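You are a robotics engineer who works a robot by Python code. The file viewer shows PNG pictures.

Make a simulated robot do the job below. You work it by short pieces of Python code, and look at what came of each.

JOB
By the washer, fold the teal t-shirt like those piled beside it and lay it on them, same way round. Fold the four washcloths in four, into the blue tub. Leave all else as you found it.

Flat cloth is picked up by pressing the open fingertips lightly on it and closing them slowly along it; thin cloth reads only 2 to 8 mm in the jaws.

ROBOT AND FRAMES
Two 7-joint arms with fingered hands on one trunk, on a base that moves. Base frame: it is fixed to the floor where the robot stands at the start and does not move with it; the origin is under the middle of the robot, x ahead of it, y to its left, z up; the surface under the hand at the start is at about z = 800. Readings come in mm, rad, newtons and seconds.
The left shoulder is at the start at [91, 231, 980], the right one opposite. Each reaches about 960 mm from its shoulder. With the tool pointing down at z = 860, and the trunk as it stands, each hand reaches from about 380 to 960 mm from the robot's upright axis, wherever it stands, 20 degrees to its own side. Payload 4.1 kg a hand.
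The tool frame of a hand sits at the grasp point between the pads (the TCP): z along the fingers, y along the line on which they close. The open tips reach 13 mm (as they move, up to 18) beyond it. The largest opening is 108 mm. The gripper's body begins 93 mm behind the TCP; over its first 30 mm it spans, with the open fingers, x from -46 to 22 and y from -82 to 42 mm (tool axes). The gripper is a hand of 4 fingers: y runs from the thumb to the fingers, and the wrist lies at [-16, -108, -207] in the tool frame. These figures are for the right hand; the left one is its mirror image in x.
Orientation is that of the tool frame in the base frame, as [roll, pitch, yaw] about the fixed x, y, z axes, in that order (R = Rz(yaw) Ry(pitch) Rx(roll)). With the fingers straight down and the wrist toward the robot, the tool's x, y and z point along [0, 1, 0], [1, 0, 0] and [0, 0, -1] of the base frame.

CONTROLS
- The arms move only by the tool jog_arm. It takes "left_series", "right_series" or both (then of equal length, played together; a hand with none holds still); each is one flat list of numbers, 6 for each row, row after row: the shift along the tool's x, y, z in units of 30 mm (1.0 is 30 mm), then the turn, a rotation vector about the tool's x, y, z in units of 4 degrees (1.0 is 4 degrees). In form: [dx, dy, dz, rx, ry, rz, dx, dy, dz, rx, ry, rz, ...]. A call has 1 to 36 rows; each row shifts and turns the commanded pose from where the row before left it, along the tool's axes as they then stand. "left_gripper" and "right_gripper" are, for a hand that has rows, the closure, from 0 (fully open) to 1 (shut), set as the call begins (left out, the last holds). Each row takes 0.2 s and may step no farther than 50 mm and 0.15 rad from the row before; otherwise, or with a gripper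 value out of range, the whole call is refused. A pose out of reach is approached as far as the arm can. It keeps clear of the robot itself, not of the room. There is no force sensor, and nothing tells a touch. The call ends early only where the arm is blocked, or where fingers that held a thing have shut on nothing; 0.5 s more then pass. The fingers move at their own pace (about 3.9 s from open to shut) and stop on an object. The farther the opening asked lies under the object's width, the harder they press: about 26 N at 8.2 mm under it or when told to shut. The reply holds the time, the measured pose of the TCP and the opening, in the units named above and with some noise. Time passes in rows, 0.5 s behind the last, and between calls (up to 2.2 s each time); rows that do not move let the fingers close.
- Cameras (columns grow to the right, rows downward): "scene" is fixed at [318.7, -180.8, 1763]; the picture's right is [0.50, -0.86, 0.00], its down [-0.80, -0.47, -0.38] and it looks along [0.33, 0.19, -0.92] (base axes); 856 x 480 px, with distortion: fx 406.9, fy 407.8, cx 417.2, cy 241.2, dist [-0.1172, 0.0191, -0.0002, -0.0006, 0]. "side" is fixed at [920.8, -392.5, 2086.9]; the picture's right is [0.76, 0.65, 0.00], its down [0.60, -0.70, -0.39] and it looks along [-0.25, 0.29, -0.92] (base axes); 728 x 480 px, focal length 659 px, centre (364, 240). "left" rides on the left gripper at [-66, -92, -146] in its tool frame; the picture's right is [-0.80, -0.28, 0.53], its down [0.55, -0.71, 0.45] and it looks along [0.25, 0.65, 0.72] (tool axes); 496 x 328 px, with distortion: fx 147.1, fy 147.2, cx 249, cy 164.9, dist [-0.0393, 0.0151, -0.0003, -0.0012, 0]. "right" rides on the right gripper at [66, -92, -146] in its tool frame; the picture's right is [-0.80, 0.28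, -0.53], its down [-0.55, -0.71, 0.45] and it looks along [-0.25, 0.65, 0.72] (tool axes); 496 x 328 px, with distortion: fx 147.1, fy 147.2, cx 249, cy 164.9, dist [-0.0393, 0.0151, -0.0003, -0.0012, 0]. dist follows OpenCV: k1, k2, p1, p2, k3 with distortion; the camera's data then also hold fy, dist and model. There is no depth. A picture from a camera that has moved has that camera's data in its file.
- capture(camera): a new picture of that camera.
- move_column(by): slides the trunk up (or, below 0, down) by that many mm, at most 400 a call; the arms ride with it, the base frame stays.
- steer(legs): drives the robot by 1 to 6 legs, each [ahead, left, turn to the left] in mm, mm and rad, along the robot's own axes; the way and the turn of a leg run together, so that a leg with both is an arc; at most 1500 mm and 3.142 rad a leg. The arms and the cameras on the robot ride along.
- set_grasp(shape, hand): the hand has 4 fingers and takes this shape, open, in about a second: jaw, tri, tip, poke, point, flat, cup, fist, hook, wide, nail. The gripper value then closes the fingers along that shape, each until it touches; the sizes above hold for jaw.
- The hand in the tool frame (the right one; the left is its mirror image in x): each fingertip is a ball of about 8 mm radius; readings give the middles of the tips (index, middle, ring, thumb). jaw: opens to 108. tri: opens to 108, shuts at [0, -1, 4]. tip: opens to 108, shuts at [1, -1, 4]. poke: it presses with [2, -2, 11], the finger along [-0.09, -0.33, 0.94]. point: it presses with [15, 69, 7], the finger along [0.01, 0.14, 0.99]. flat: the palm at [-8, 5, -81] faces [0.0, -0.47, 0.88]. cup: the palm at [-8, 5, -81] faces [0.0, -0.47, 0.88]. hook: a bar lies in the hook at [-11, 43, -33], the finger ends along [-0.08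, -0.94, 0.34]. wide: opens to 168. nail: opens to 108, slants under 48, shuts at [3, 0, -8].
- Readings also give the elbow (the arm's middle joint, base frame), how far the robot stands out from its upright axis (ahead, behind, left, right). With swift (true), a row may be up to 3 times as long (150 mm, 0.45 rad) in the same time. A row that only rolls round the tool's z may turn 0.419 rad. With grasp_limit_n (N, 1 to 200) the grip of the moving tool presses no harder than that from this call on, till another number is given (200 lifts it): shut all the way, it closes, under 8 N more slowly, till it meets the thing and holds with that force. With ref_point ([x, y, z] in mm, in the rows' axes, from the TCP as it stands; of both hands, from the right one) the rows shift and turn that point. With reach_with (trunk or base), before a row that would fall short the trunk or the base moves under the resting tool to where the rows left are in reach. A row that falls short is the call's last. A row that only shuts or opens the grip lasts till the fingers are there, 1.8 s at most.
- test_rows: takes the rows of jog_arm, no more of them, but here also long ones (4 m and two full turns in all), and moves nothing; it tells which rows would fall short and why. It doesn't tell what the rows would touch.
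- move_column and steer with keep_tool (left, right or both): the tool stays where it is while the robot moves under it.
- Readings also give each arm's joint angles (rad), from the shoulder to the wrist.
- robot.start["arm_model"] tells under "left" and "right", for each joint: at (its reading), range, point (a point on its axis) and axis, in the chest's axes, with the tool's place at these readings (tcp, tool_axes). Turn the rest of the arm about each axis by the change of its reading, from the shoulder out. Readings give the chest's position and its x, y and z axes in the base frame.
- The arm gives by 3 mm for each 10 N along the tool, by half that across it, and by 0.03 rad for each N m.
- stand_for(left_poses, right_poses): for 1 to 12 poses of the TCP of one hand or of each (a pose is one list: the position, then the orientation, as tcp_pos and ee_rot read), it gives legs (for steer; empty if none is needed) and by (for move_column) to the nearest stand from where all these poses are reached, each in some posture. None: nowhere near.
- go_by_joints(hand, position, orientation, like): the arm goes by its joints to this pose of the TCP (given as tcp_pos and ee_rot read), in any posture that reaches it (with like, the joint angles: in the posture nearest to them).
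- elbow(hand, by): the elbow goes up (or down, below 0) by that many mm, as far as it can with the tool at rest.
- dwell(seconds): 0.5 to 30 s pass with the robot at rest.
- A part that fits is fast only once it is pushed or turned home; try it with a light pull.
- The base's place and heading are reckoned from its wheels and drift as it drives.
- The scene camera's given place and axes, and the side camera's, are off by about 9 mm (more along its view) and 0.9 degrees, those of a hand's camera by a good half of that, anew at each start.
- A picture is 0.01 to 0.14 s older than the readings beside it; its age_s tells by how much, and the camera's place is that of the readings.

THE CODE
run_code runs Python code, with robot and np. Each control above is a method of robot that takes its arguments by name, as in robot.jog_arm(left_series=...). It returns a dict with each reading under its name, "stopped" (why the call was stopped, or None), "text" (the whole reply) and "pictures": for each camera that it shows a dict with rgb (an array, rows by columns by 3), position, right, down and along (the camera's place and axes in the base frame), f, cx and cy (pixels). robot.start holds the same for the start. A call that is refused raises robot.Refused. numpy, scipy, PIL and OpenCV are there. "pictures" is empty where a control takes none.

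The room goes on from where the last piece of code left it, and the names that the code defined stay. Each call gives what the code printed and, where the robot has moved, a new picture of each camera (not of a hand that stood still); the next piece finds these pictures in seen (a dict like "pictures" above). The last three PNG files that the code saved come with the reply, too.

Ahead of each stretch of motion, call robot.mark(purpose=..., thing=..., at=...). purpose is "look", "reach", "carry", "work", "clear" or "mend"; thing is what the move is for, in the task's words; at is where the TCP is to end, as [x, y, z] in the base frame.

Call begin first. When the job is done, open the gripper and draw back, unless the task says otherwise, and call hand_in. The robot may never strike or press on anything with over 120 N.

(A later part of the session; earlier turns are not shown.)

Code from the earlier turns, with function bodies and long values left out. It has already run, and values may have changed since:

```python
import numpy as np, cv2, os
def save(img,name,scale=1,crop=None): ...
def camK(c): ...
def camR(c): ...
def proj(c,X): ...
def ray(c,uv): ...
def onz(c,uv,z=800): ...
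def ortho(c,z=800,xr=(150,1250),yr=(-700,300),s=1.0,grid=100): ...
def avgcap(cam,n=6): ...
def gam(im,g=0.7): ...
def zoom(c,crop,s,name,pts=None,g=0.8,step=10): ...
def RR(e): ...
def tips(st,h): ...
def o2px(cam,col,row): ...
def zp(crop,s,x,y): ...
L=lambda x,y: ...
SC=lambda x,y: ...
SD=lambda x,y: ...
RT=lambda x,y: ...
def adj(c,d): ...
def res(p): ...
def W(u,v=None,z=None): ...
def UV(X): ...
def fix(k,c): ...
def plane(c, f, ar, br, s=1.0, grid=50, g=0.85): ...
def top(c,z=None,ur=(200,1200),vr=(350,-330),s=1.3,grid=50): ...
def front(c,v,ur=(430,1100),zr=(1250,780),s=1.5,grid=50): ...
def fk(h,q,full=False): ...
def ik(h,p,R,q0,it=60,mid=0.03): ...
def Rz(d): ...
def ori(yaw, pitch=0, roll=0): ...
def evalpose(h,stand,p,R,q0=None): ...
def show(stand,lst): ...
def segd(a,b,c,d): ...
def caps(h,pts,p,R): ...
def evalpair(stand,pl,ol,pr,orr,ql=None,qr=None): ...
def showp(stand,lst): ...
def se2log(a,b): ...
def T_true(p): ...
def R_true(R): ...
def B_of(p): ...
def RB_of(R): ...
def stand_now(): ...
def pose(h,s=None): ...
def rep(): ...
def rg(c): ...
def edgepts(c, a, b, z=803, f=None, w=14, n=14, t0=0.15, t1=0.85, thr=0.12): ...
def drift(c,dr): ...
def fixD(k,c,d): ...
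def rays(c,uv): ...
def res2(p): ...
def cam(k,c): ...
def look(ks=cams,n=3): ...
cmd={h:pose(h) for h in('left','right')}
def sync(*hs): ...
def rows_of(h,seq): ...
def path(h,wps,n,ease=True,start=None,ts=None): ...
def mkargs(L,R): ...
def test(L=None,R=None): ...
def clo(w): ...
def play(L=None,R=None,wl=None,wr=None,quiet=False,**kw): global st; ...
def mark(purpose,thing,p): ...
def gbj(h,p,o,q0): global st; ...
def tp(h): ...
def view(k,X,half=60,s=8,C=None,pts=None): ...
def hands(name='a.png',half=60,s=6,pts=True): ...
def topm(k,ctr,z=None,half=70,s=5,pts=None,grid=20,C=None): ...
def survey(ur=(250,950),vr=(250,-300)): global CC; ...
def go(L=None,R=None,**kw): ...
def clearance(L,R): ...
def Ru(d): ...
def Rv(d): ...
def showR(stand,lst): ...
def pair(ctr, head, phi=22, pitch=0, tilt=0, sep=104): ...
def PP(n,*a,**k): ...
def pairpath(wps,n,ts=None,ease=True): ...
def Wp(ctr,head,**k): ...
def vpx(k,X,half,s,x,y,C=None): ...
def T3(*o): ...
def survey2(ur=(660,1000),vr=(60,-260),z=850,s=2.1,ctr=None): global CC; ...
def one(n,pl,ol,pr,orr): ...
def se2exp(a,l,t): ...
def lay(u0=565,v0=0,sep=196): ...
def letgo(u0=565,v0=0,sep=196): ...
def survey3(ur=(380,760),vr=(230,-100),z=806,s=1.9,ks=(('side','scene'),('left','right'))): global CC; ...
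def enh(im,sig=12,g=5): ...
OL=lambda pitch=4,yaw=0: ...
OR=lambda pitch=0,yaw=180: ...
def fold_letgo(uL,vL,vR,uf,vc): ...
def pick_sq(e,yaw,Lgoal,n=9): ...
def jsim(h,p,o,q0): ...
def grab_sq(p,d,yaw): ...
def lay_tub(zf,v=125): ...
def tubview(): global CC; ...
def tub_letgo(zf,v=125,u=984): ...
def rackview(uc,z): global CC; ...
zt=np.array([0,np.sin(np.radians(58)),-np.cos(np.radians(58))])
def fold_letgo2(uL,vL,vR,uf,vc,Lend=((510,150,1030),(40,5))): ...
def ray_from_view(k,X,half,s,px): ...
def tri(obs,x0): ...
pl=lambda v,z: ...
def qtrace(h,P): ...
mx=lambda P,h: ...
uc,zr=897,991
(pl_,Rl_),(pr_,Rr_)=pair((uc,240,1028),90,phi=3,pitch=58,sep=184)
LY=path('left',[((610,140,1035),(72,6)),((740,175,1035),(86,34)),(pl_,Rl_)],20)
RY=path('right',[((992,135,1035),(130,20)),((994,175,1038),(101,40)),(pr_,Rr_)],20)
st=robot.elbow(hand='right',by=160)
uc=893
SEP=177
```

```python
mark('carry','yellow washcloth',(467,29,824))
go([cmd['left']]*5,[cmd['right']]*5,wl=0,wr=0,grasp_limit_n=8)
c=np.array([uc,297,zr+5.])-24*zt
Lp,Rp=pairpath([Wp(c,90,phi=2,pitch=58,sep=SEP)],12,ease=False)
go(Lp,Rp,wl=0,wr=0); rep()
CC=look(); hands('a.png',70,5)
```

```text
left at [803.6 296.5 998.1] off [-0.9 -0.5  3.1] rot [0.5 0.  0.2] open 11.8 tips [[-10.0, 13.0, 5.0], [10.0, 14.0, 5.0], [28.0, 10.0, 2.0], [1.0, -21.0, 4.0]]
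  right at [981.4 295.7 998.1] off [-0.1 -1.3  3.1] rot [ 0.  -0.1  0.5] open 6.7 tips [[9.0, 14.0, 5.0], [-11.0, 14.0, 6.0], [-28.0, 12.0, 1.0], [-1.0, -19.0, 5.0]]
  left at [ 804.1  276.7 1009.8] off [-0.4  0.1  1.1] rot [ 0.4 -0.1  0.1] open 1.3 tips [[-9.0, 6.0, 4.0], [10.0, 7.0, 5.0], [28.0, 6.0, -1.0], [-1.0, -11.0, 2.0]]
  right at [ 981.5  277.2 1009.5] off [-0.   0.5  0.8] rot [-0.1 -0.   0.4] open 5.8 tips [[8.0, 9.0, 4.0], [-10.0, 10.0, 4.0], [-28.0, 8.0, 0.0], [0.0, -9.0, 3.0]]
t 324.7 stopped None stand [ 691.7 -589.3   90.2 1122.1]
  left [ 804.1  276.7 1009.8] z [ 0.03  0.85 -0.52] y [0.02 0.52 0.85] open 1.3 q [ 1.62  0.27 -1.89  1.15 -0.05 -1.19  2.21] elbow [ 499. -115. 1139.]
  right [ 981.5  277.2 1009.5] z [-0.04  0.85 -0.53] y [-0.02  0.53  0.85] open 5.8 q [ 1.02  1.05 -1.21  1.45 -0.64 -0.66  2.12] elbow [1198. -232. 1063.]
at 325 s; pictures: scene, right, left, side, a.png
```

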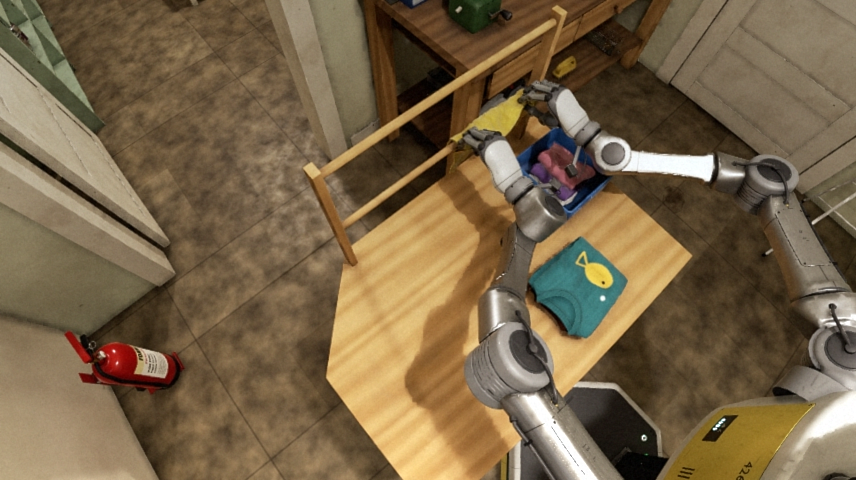

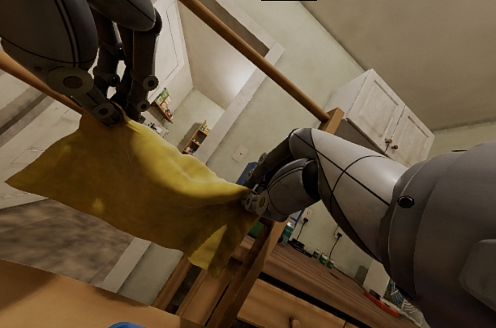

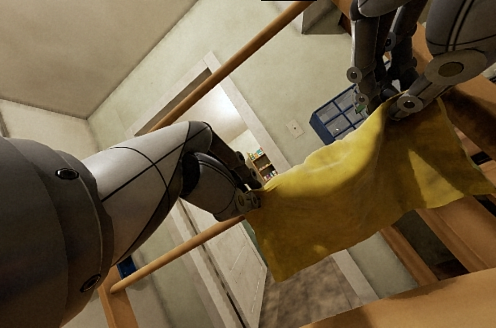

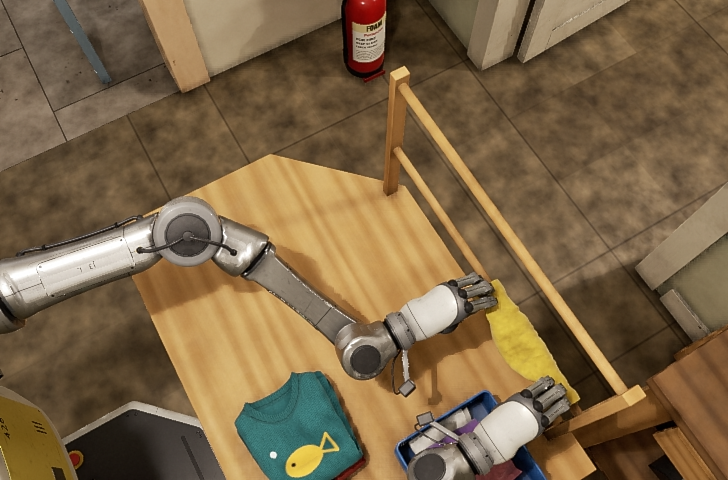

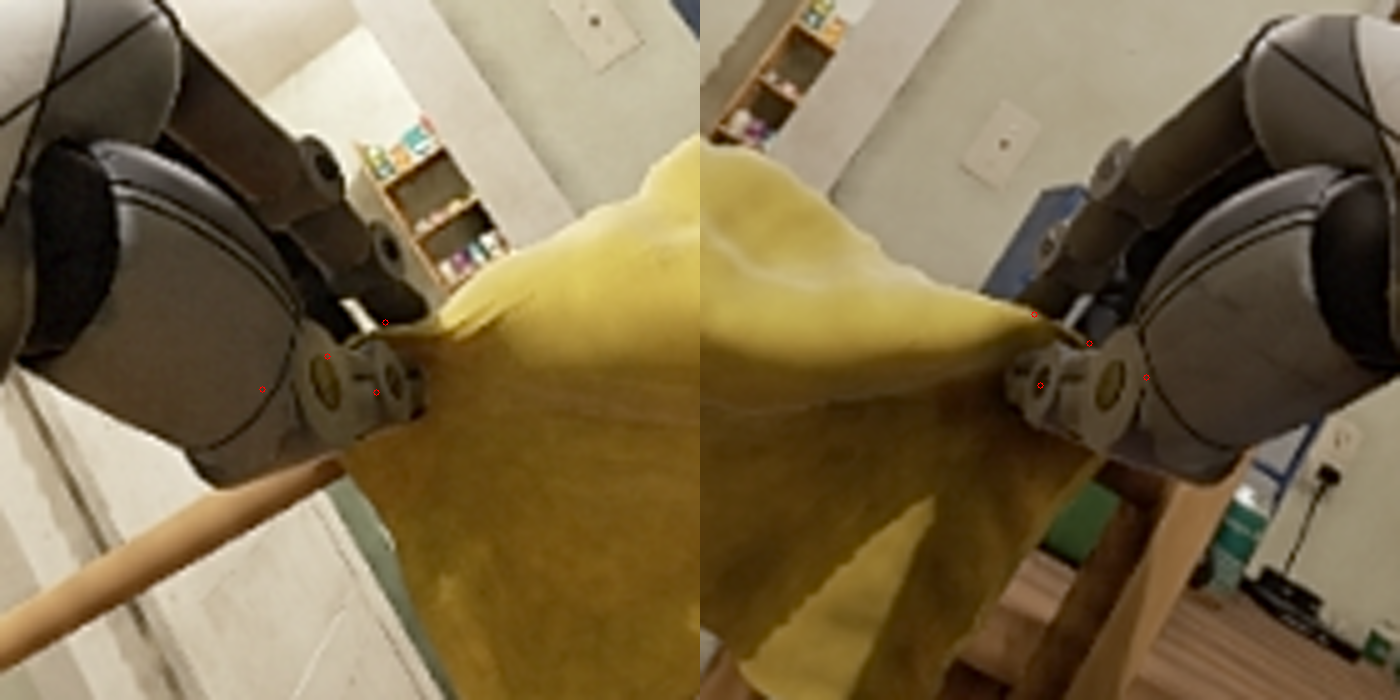

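```python
Lp,Rp=pairpath([Wp((uc,225,1050),90,phi=2,pitch=55,sep=SEP+4),Wp((uc-30,155,1056),90,phi=3,pitch=46,sep=SEP+8),Wp((710,150,1035),90,phi=4,pitch=36,sep=SEP+10),Wp((566,170,997),90,phi=4,pitch=30,sep=SEP+10)],22)
print(mx(Lp,'left'),clearance(Lp,Rp))
ok=go(Lp,Rp,wl=0,wr=0,grasp_limit_n=14); rep()
CC=look(); save(np.vstack([np.hstack([front(CC[k],170,(400,760),(1050,810),1.9,20) for k in ks]) for ks in (('left','right'),)]),'b.png')
```

```text
(np.float64(29.969474945042492), np.float64(0.047454886026594735)) [22. 23. 24. 25. 27. 29. 32. 35. 37. 38. 39. 40. 41. 42. 42. 42. 41. 41. 41. 41. 41. 41.]
  left at [472.6 171.2 996.2] off [ 0.1  1.2 -0.8] rot [ 0.1 -0.2 -0.2] open 0.0 tips [[-9.0, 3.0, 6.0], [9.0, 5.0, 5.0], [28.0, 0.0, -2.0], [-0.0, -12.0, 4.0]]
  right at [659.5 169.4 998.2] off [ 0.  -0.6  1.2] rot [-0.  -0.   0.2] open 4.5 tips [[9.0, 8.0, 4.0], [-9.0, 10.0, 3.0], [-28.0, 7.0, -1.0], [0.0, -9.0, 3.0]]
t 330.5 stopped None stand [ 691.7 -589.3   90.2 1123.3]
  left [472.6 171.2 996.2] z [ 0.04  0.5  -0.87] y [0.06 0.86 0.5 ] open 0.0 q [ 1.57  1.19 -1.81  1.96  0.18 -0.85  1.88] elbow [ 188. -233. 1219.]
  right [659.5 169.4 998.2] z [-0.04  0.5  -0.87] y [-0.06  0.86  0.5 ] open 4.5 q [ 1.46  0.62 -1.46  1.79  0.31 -1.33  1.69] elbow [1019. -121. 1134.]
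at 331 s; pictures: scene, right, left, side, b.png
```

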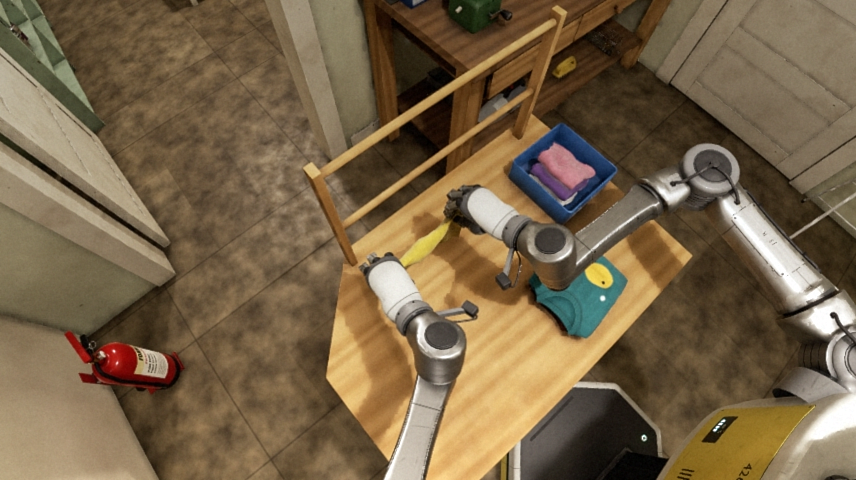

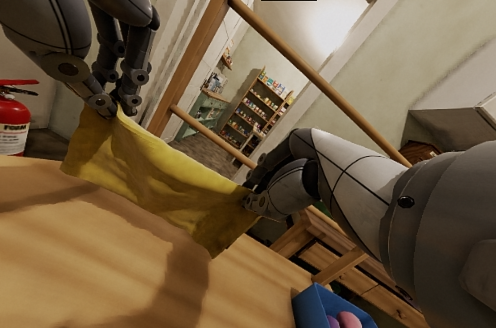

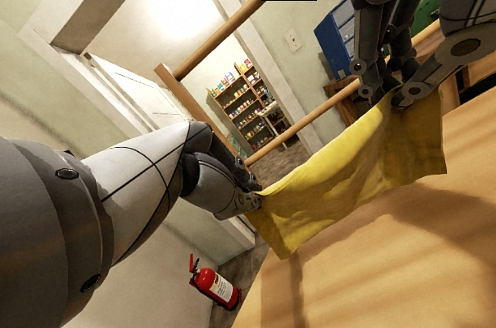

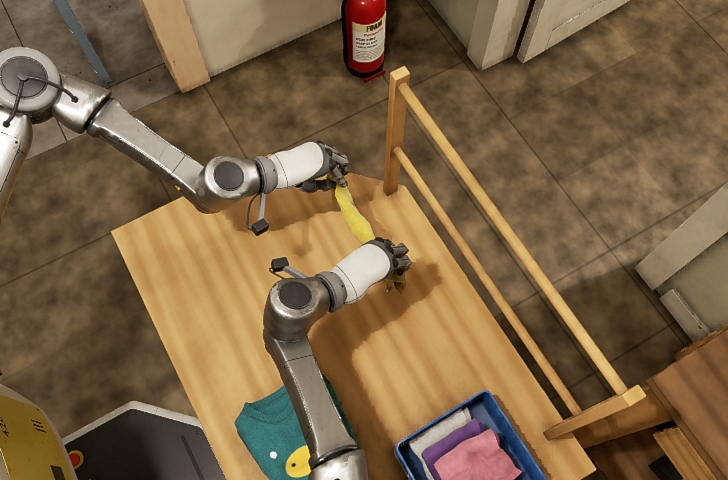

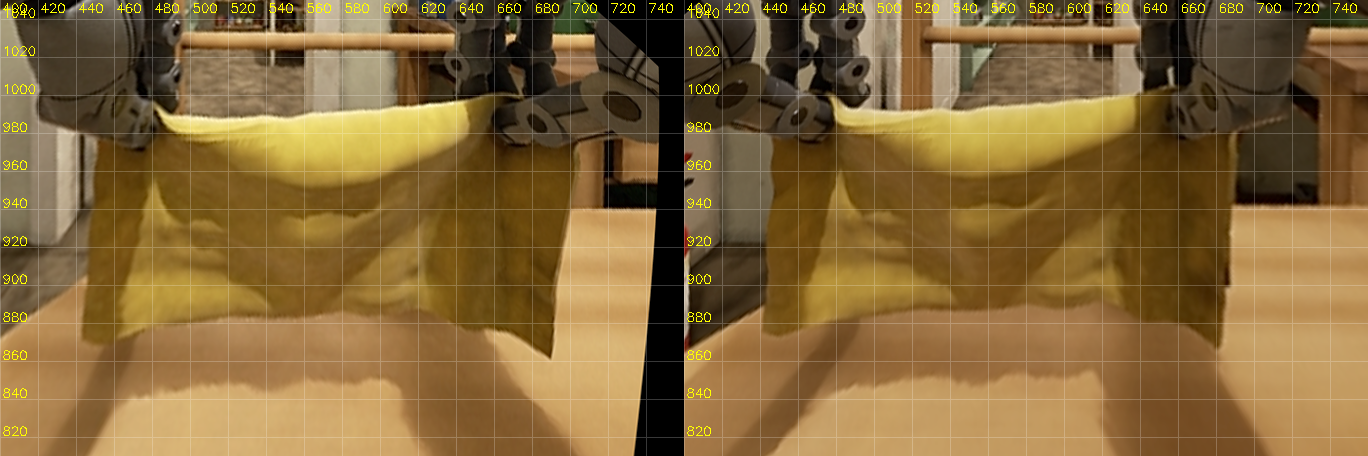

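```python
mark('work','fold yellow washcloth',(467,29,824))
ok=lay(562,25,SEP+12); rep()
survey3((380,760),(250,-80),ks=(('side','scene'),))
```

```text
left at [467.5  29.8 823.7] off [-0.   0.8 -0.3] rot [ 0.3 -0.2 -0.1] open 0.0 tips [[-9.0, 3.0, 6.0], [9.0, 5.0, 5.0], [28.0, 0.0, -2.0], [-0.0, -12.0, 4.0]]
  right at [656.5  27.4 825.4] off [-0.  -1.6  1.4] rot [-0.3  0.1  0.1] open 4.5 tips [[9.0, 9.0, 4.0], [-9.0, 10.0, 3.0], [-28.0, 7.0, -1.0], [0.0, -9.0, 3.0]]
t 334.1 stopped None stand [ 691.7 -589.3   90.2 1123.6]
  left [467.5  29.8 823.7] z [ 0.04  0.58 -0.82] y [0.06 0.81 0.58] open 0.0 q [ 1.1   1.17 -1.86  2.14 -0.48 -1.2   2.15] elbow [ 155. -264. 1091.]
  right [656.5  27.4 825.4] z [-0.04  0.57 -0.82] y [-0.06  0.82  0.57] open 4.5 q [ 1.14  0.51 -1.7   1.98 -0.19 -1.63  1.93] elbow [1018. -149.  996.]
at 334 s; pictures: scene, right, left, side, b.png
```

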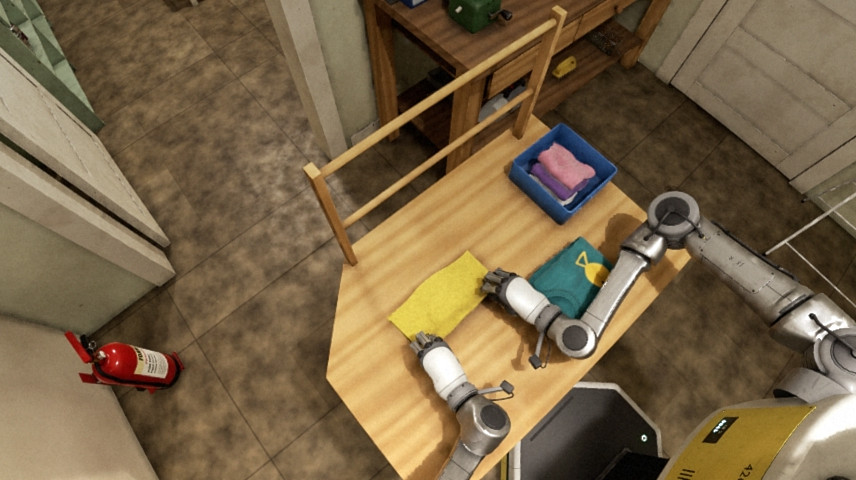

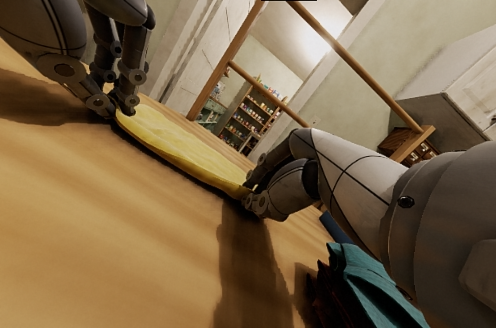

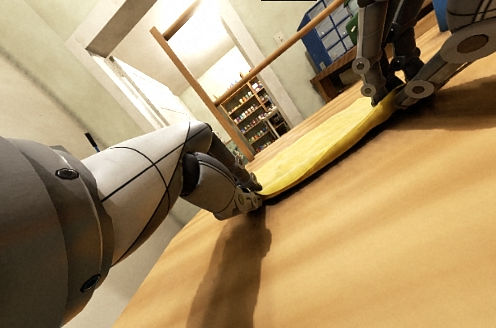

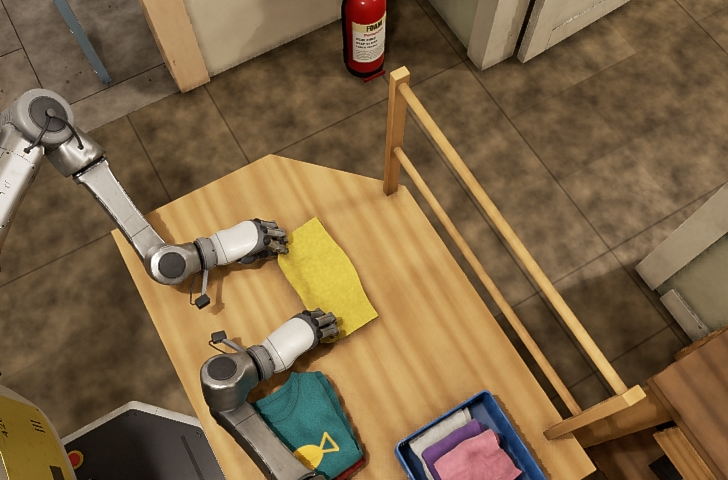

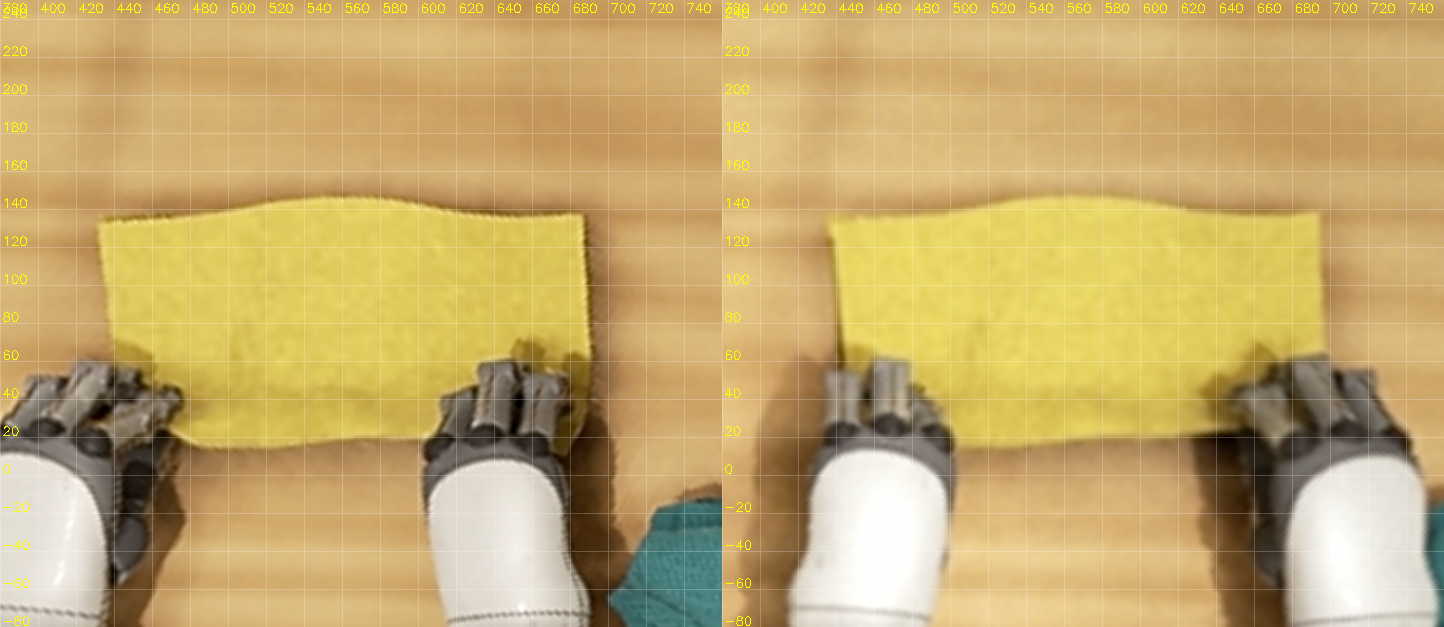

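```python
mark('reach','yellow washcloth',(447,114,813))
vL,vR=114,28
Lp,Rp=letgo(562,25,SEP+12)
Lp+=path('left',[((440,-3,886),(58,0)),((427,vL-22,890),OL(2,22)),((447,vL,846),OL())],16,start=Lp[-1],ease=False)
Rp+=path('right',[((656,-12,900),(117,0)),((570,vR-25,897),OR(0,155)),((457,vR,848),OR())],16,start=Rp[-1],ease=False)
print(mx(Lp,'left'),mx(Rp,'right'),clearance(Lp,Rp))
ok=go(Lp,Rp,wl=32,wr=32); rep()
survey3((380,760),(250,-80))
```

```text
(np.float64(17.7308781200446), np.float64(0.09817477042468102)) (np.float64(32.979416114736125), np.float64(0.09817477042468102)) [ 43.  42.  42.  41.  39.  38.  36.  35.  61.  87. 113. 138. 136. 127. 115. 103.  92.  83.  76.  68.  56.  48.  40.  41.]
  left at [447.6 114.7 846.3] off [0.6 0.7 0.3] rot [ 0.2 -0.4  0. ] open 32.3 tips [[-9.0, 24.0, 5.0], [9.0, 25.0, 4.0], [28.0, 24.0, 0.0], [2.0, -24.0, 3.0]]
  right at [457.3  26.4 850.2] off [ 0.3 -1.6  2.2] rot [0.  0.1 0.2] open 30.4 tips [[9.0, 23.0, 4.0], [-10.0, 24.0, 5.0], [-28.0, 24.0, 0.0], [-2.0, -24.0, 3.0]]
t 339.8 stopped None stand [ 691.7 -589.3   90.2 1124.4]
  left [447.6 114.7 846.3] z [ 0.08 -0.15 -0.99] y [1.   0.01 0.08] open 32.3 q [ 1.4   0.88 -1.45  1.06  2.45 -1.26 -1.27] elbow [ 263. -166. 1143.]
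  right [457.3  26.4 850.2] z [-0.    0.1  -0.99] y [-1. -0.  0.] open 30.4 q [ 1.5   0.26 -1.41  1.43  1.48 -0.76 -0.12] elbow [ 883. -112. 1110.]
at 340 s; pictures: scene, right, left, side, b.png
```

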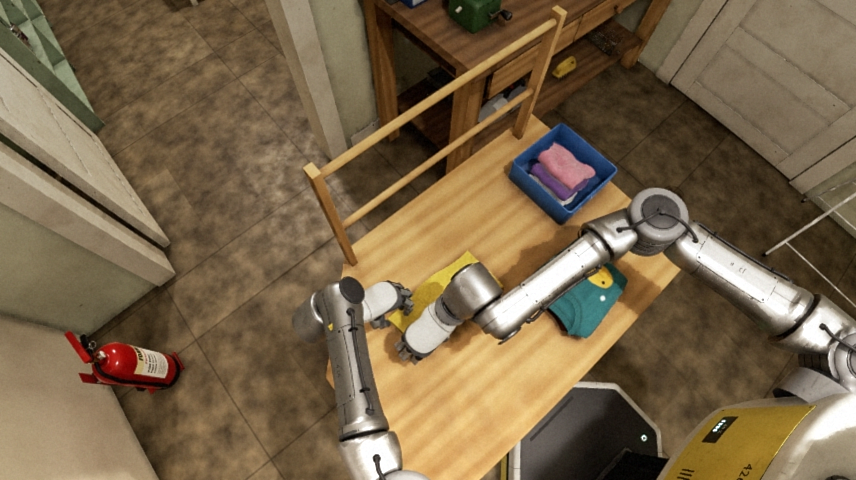

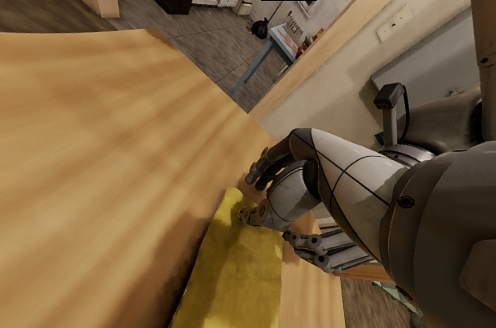

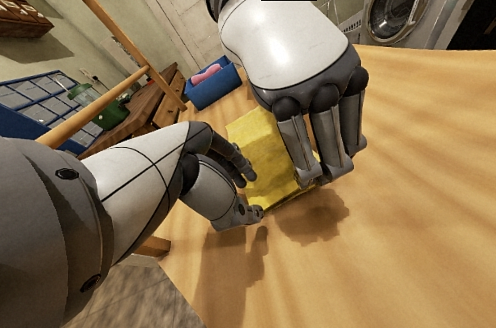

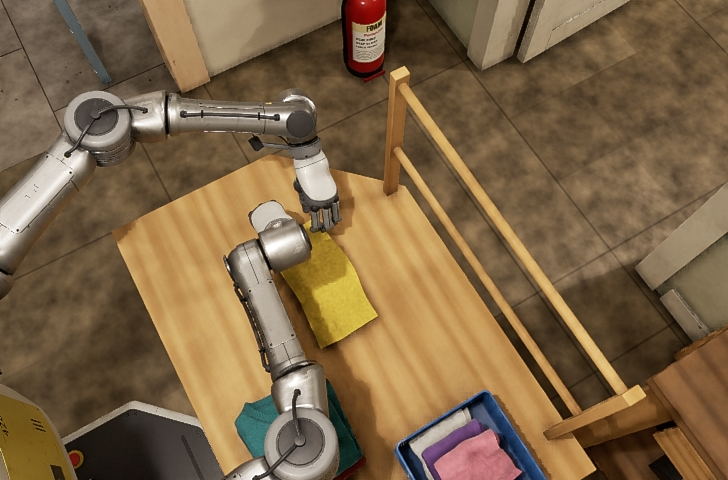

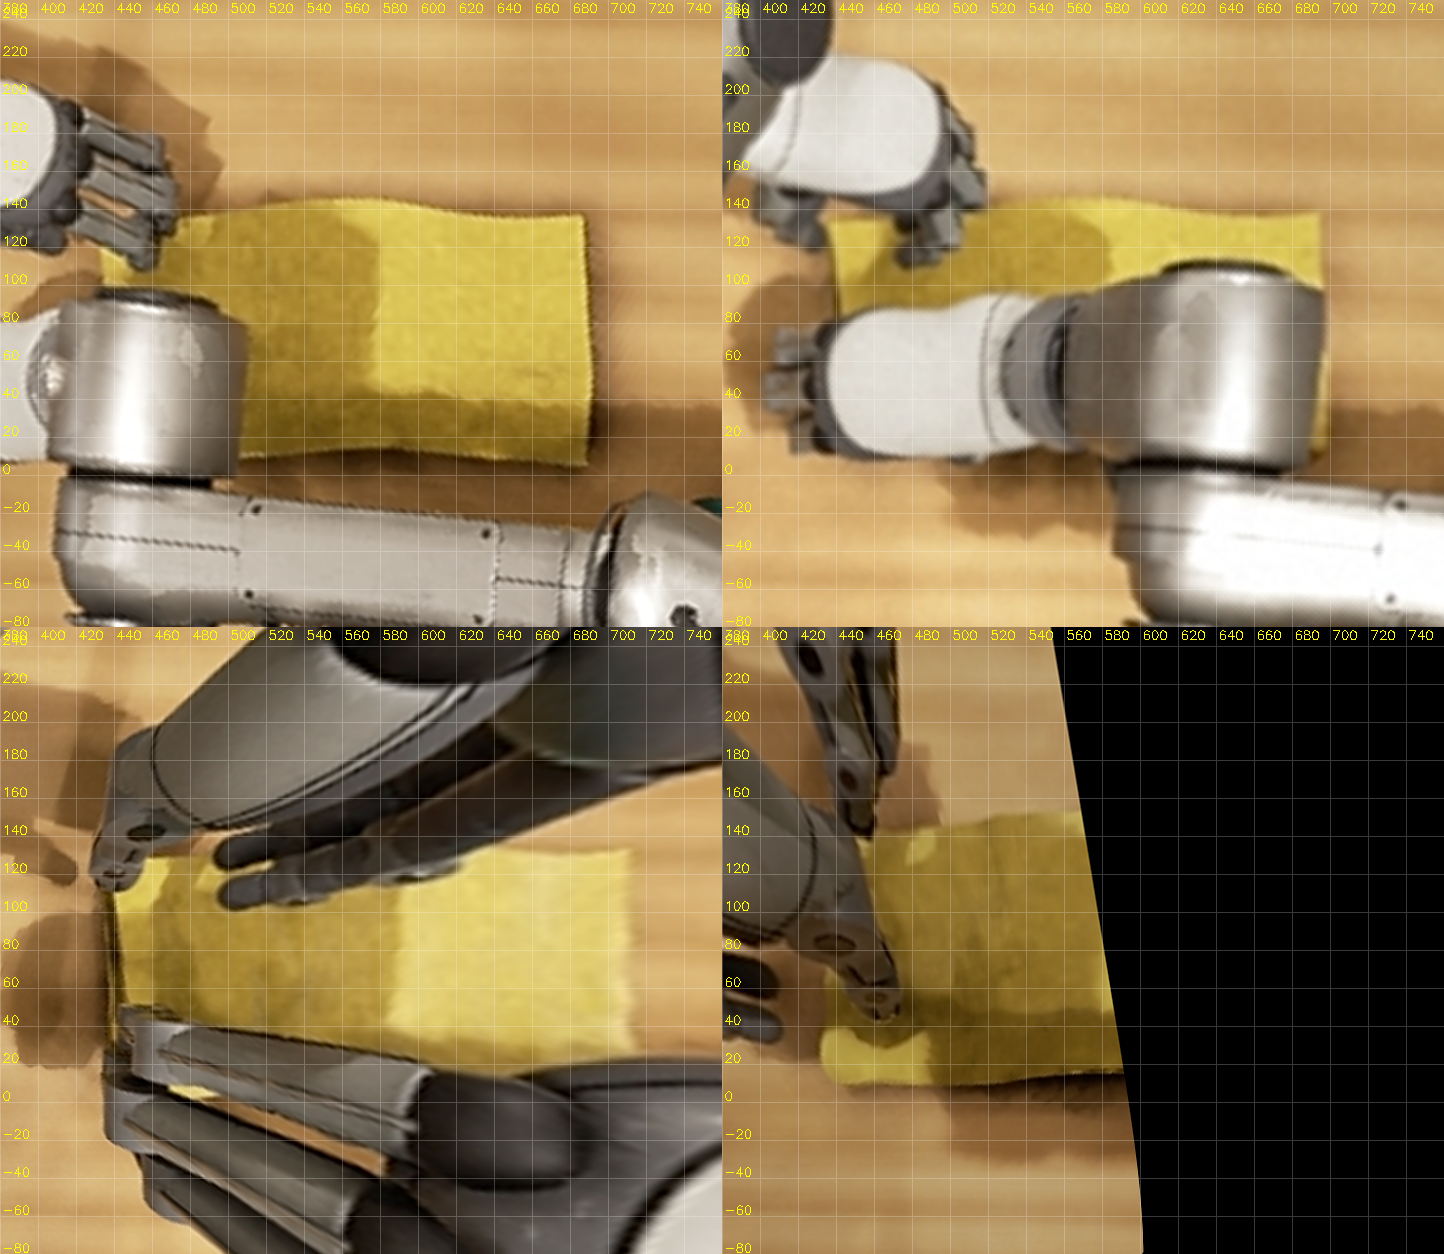

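```python
vL,vR=113,27
go(path('left',[((448,vL,813),OL())],4),path('right',[((454,vR,812),OR())],4))
for h in('left','right'): print(np.round(tp(h)).tolist())
mark('work','fold yellow washcloth',(670,vL,834))
Lp=path('left',[((467,vL,813),OL())],5,ease=False); Rp=path('right',[((468,vR,812),OR())],5,ease=False)
Lp+=[Lp[-1]]*3; Rp+=[Rp[-1]]*3
ok=go(Lp,Rp,wl=0,wr=0,grasp_limit_n=14)
ts=[0,.16,.42,.72,1]
LA=path('left',[((475,vL,840),OL(4)),((526,vL,888),OL(-3)),((611,vL,876),OL(-15)),((670,vL-1,834),OL(-22))],16,ts=ts)
RA=path('right',[((475,vR,840),OR(0)),((525,vR,888),OR(4)),((609,vR,876),OR(10)),((666,vR-1,834),OR(12))],16,ts=ts)
ok=go(LA[:5],RA[:5],wl=0,wr=0); rep()
CC=look(n=5); X_=pose('left')[0]
save(np.hstack([view('left',(X_[0],80,X_[2]-15),58,6),view('right',(X_[0],60,X_[2]-15),58,6)]),'a.png')
```

```text
left at [448.5 114.3 815.7] off [0.5 1.3 2.7] rot [ 0.3 -0.6  0.2] open 32.6 tips [[-9.0, 23.0, 4.0], [9.0, 23.0, 4.0], [28.0, 24.0, 0.0], [2.0, -24.0, 3.0]]
  right at [454.2  25.5 817.4] off [ 0.2 -1.5  5.4] rot [0.2 0.  0.2] open 31.0 tips [[9.0, 23.0, 4.0], [-10.0, 24.0, 5.0], [-28.0, 24.0, 0.0], [-2.0, -24.0, 3.0]]
[[472.0, 105.0, 815.0], [472.0, 123.0, 813.0], [472.0, 143.0, 813.0], [424.0, 116.0, 810.0]]
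[[431.0, 17.0, 812.0], [430.0, 36.0, 814.0], [430.0, 53.0, 820.0], [478.0, 28.0, 814.0]]
  left at [467.9 114.6 816.4] off [0.9 1.6 3.4] rot [ 0.3 -0.6  0.2] open 0.3 tips [[-8.0, 2.0, 4.0], [9.0, 7.0, 4.0], [28.0, 0.0, 1.0], [-0.0, -15.0, 4.0]]
  right at [467.3  25.8 818.1] off [-0.7 -1.2  6.1] rot [0.3 0.1 0.1] open 0.0 tips [[10.0, 6.0, 6.0], [-9.0, 6.0, 6.0], [-28.0, 2.0, 1.0], [0.0, -14.0, 4.0]]
  left at [492.2 113.9 864.1] off [ 1.5  0.9 -0.2] rot [ 0.2 -0.4  0.2] open 0.0 tips [[-11.0, 2.0, 3.0], [10.0, 6.0, 4.0], [28.0, 0.0, 1.0], [-0.0, -12.0, 4.0]]
  right at [491.   25.1 866.3] off [ 0.8 -1.9  1.9] rot [-0.1 -0.   0. ] open 0.0 tips [[10.0, 7.0, 6.0], [-9.0, 8.0, 7.0], [-28.0, 1.0, -0.0], [0.0, -14.0, 4.0]]
t 345.4 stopped None stand [ 691.7 -589.3   90.2 1124.4]
  left [492.2 113.9 864.1] z [ 0.03 -0.15 -0.99] y [1.   0.01 0.03] open 0.0 q [ 1.48  0.85 -1.51  1.15  2.43 -1.18 -1.16] elbow [ 280. -157. 1165.]
  right [491.   25.1 866.3] z [-0.03  0.1  -0.99] y [-1.   -0.    0.03] open 0.0 q [ 1.49  0.37 -1.4   1.56  1.47 -0.75 -0.1 ] elbow [ 924. -110. 1118.]
at 345 s; pictures: scene, right, left, side, a.png
```

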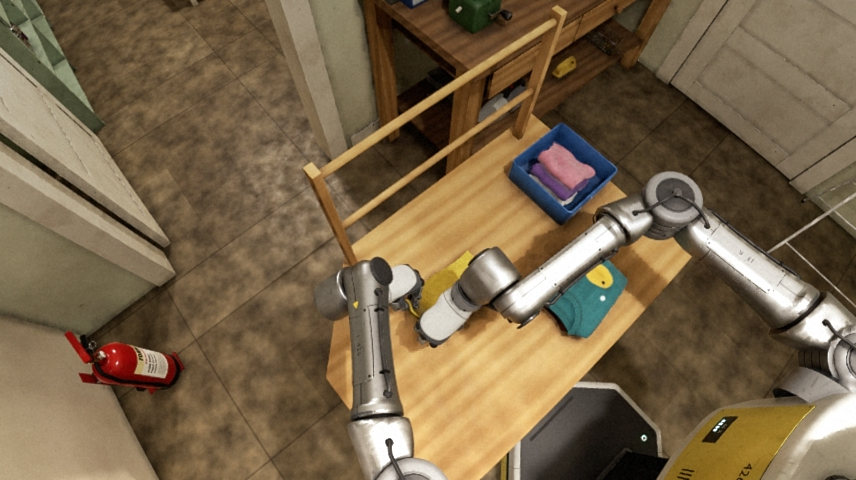

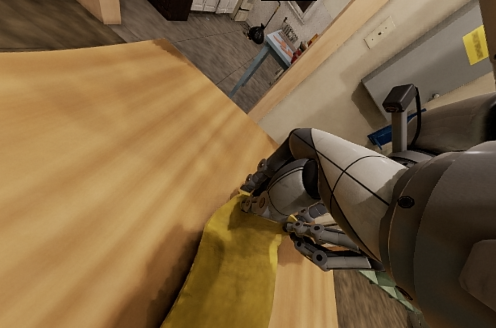

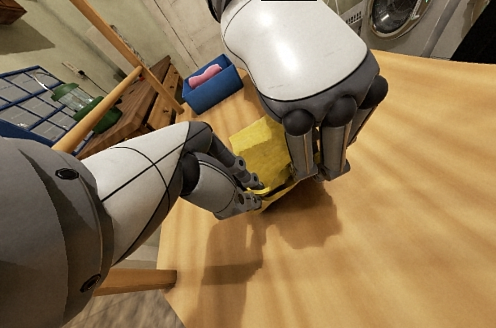

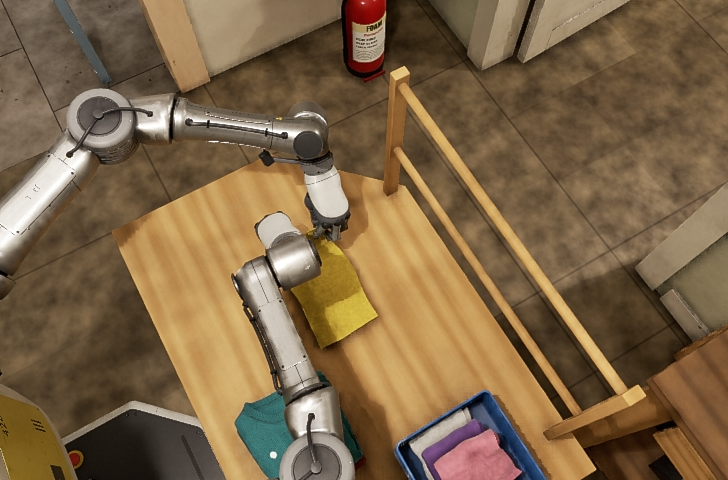

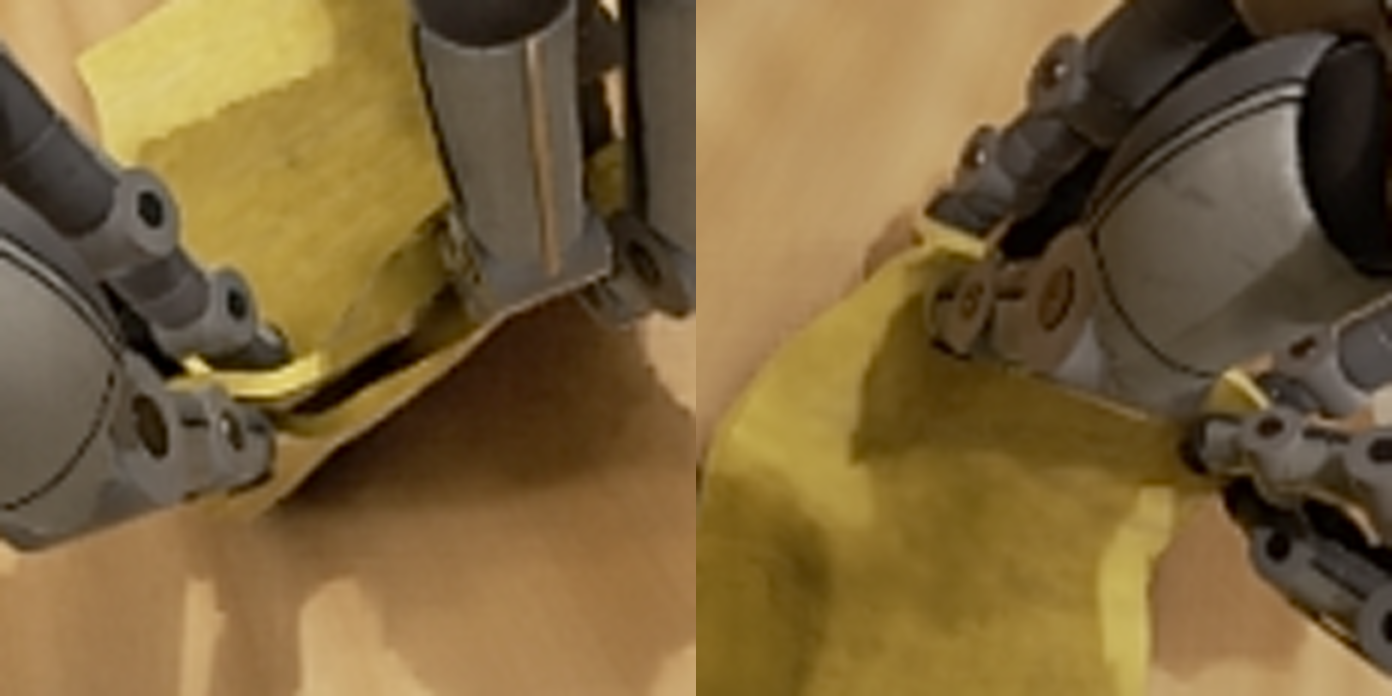

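```python
ok=go(LA[5:],RA[5:]); rep()
survey3((480,760),(200,-40),z=812,s=2.5)
hands('a.png',90,4)
```

```text
left at [670.5 112.5 834.8] off [0.5 0.5 0.8] rot [ 0.1 -0.3  0. ] open 0.0 tips [[-10.0, 2.0, 3.0], [10.0, 5.0, 4.0], [28.0, 0.0, 1.0], [-0.0, -12.0, 4.0]]
  right at [668.5  24.9 836.3] off [ 2.5 -1.1  2.3] rot [-0.2  0.2  0.3] open 0.0 tips [[9.0, 5.0, 5.0], [-9.0, 8.0, 7.0], [-28.0, 0.0, -0.0], [0.0, -14.0, 4.0]]
t 348.9 stopped None stand [ 691.7 -589.3   90.2 1124.3]
  left [670.5 112.5 834.8] z [-0.37 -0.14 -0.92] y [ 0.93 -0.06 -0.37] open 0.0 q [ 1.65  0.37 -1.7   0.99  2.2  -1.18 -0.79] elbow [ 467. -114. 1171.]
  right [668.5  24.9 836.3] z [-0.21  0.1  -0.97] y [-0.98 -0.03  0.21] open 0.0 q [ 1.23  0.8  -1.3   1.85  1.63 -0.62 -0.46] elbow [1105. -160. 1079.]
at 349 s; pictures: scene, right, left, side, b.png, a.png
```

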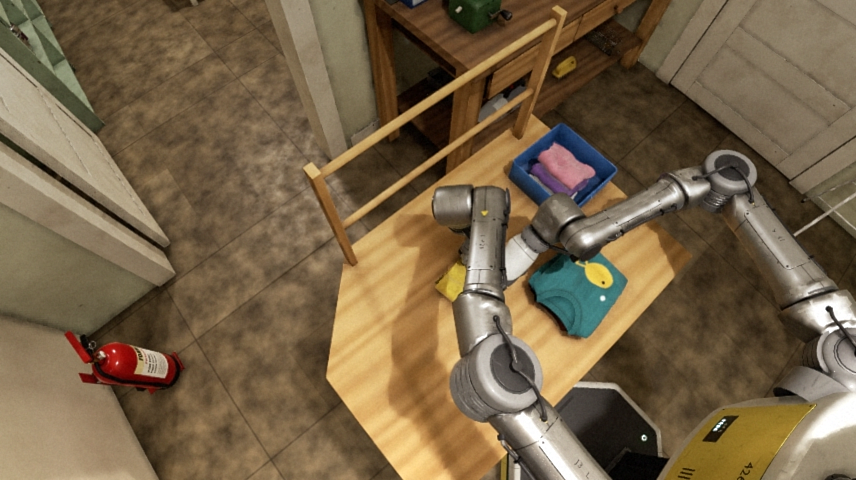

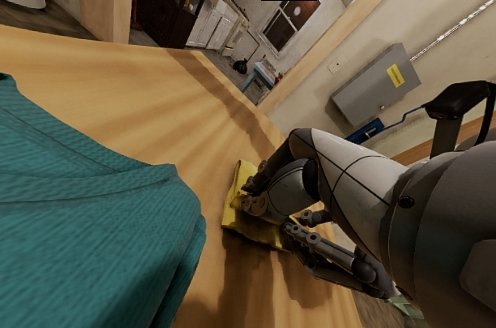

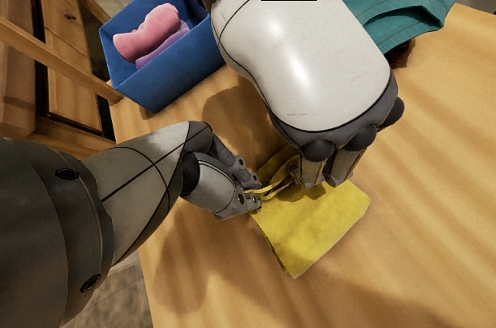

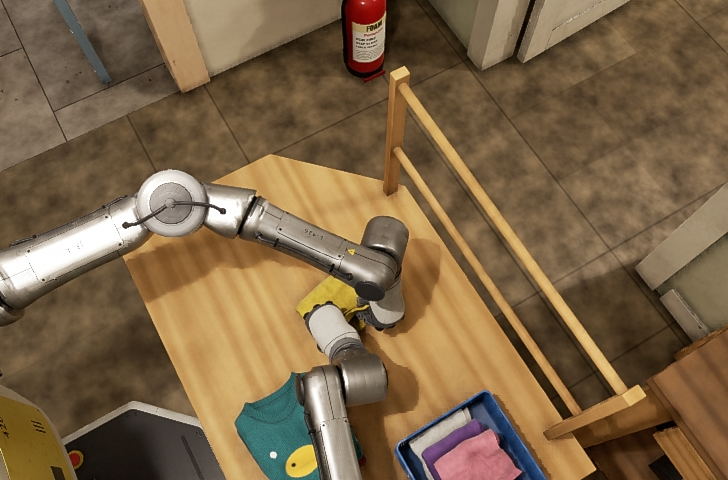

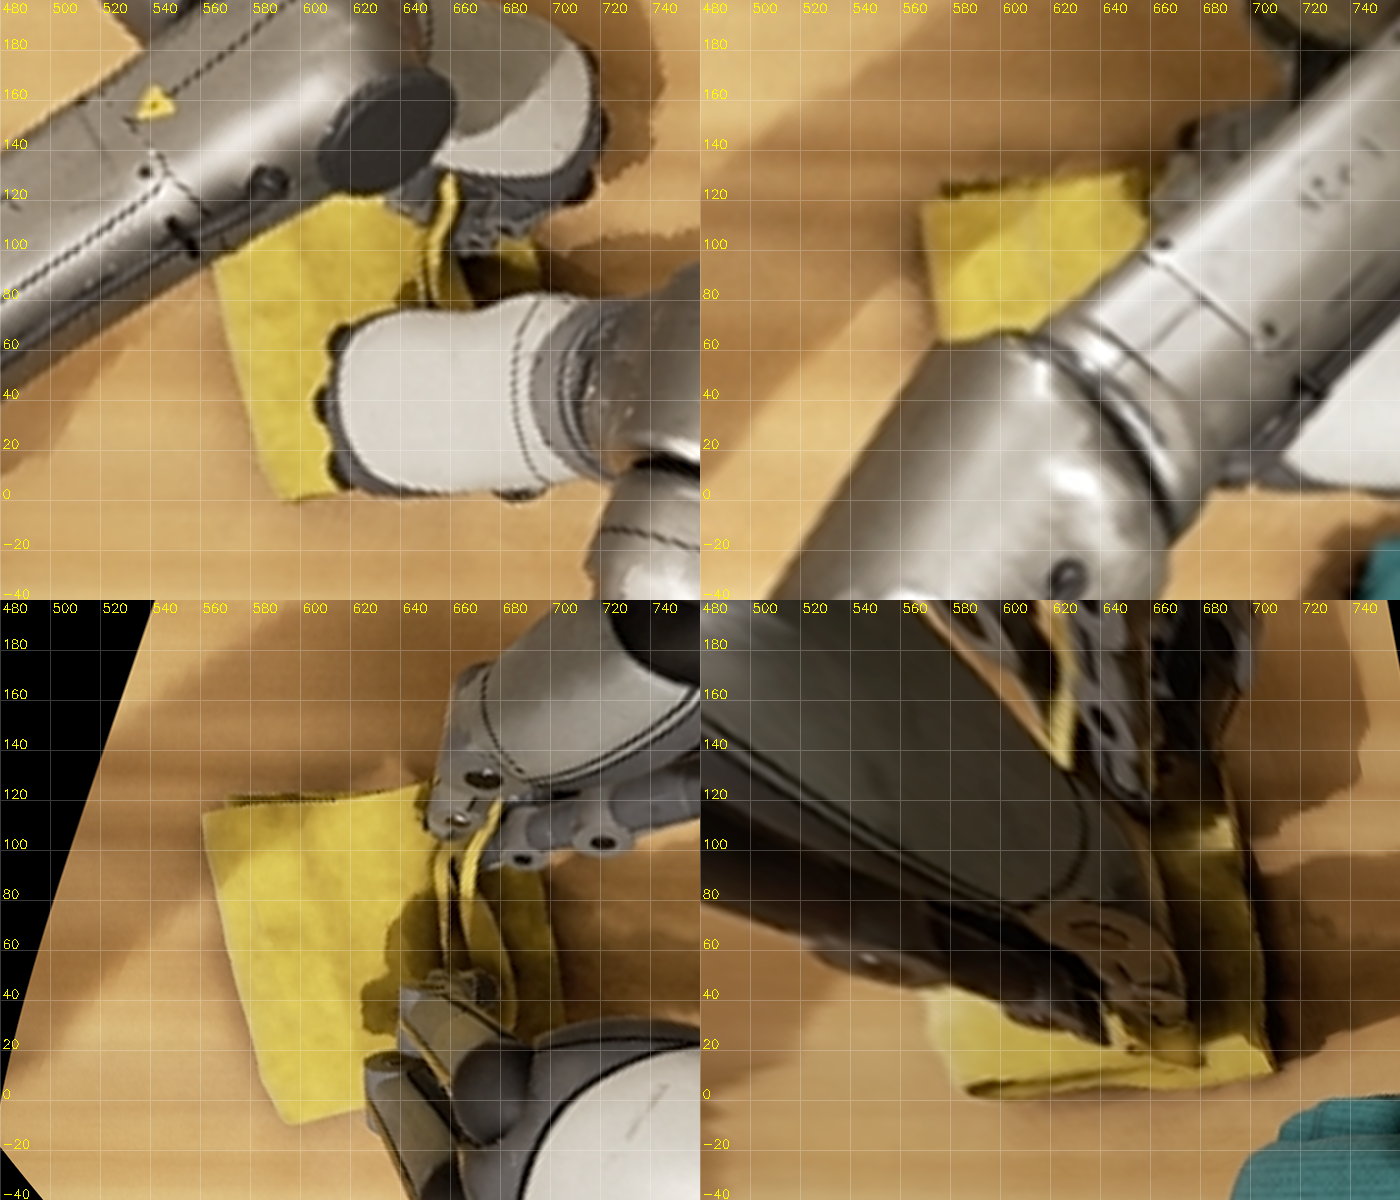

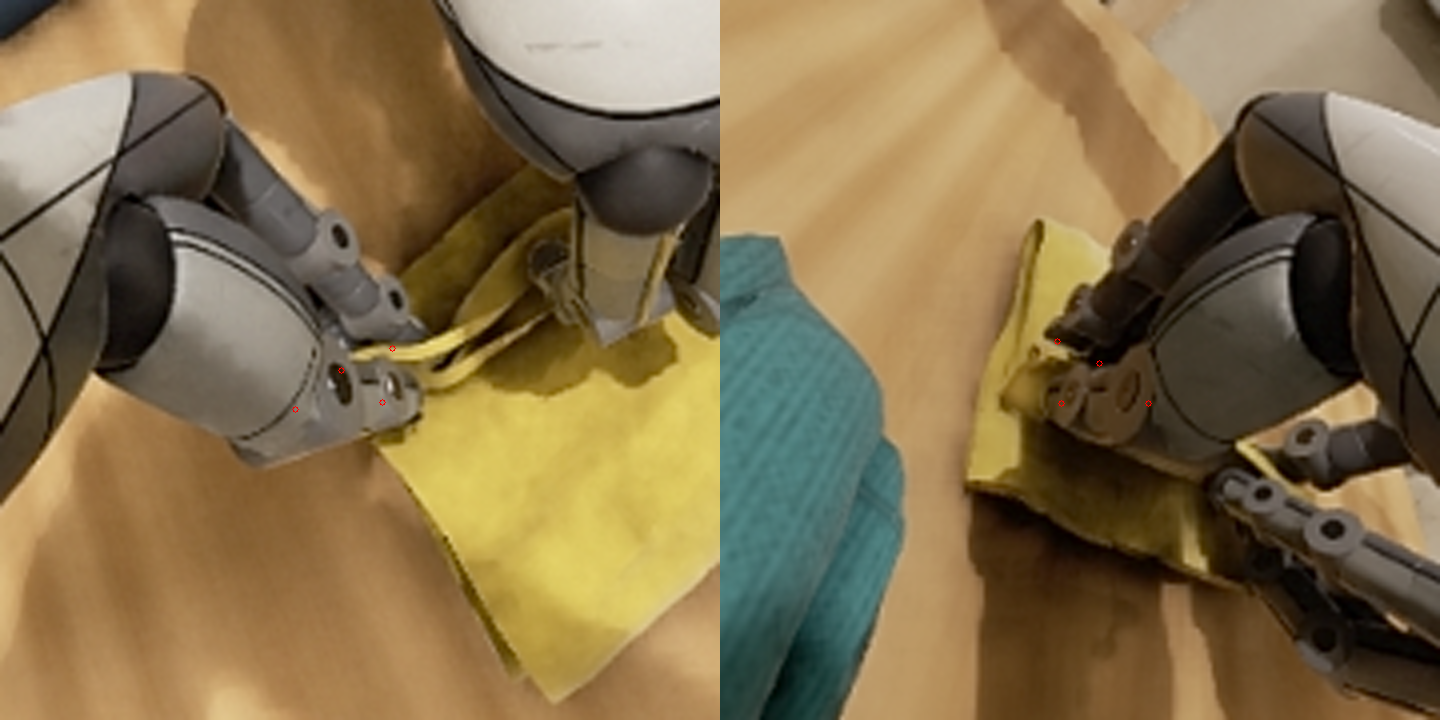

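```python
mark('clear','yellow washcloth',(500,130,1030))
Lp,Rp=fold_letgo2(669,vL-1,vR-1,577,60,Lend=((500,130,1030),(40,5)))
print(clearance(Lp,Rp), mx(Lp,'left'))
ok=go(Lp,Rp,wl=34,wr=36); rep()
survey3((480,760),(200,-40),z=814,s=2.5)
```

```text
[34. 34. 34. 34. 34. 34. 34. 36. 38. 38. 36. 36. 38. 39. 38. 41. 49. 64. 83.] (np.float64(45.698178651487275), np.float64(0.07855474709443769))
  left at [ 498.1  130.7 1029.5] off [-1.9  0.7 -0.5] rot [-0.1 -0.3 -0.1] open 35.8 tips [[-9.0, 25.0, 4.0], [10.0, 26.0, 4.0], [28.0, 24.0, -0.0], [2.0, -26.0, 3.0]]
  right at [610.6  44.1 886.5] off [-1.4 -0.9  1.5] rot [-0.  0.  0.] open 37.1 tips [[9.0, 26.0, 4.0], [-9.0, 26.0, 4.0], [-27.0, 26.0, 0.0], [-2.0, -26.0, 3.0]]
t 353.9 stopped None stand [ 691.7 -589.3   90.2 1124.3]
  left [ 498.1  130.7 1029.5] z [ 0.07  0.05 -1.  ] y [0.76 0.64 0.09] open 35.8 q [ 1.99  1.12 -1.96  1.7   2.22 -0.52 -0.22] elbow [ 242. -236. 1329.]
  right [610.6  44.1 886.5] z [ 0.14  0.   -0.99] y [-0.99 -0.   -0.14] open 37.1 q [ 1.52  0.55 -1.37  1.59  1.73 -0.97 -0.28] elbow [ 986. -115. 1152.]
at 354 s; pictures: scene, right, left, side, b.png
```

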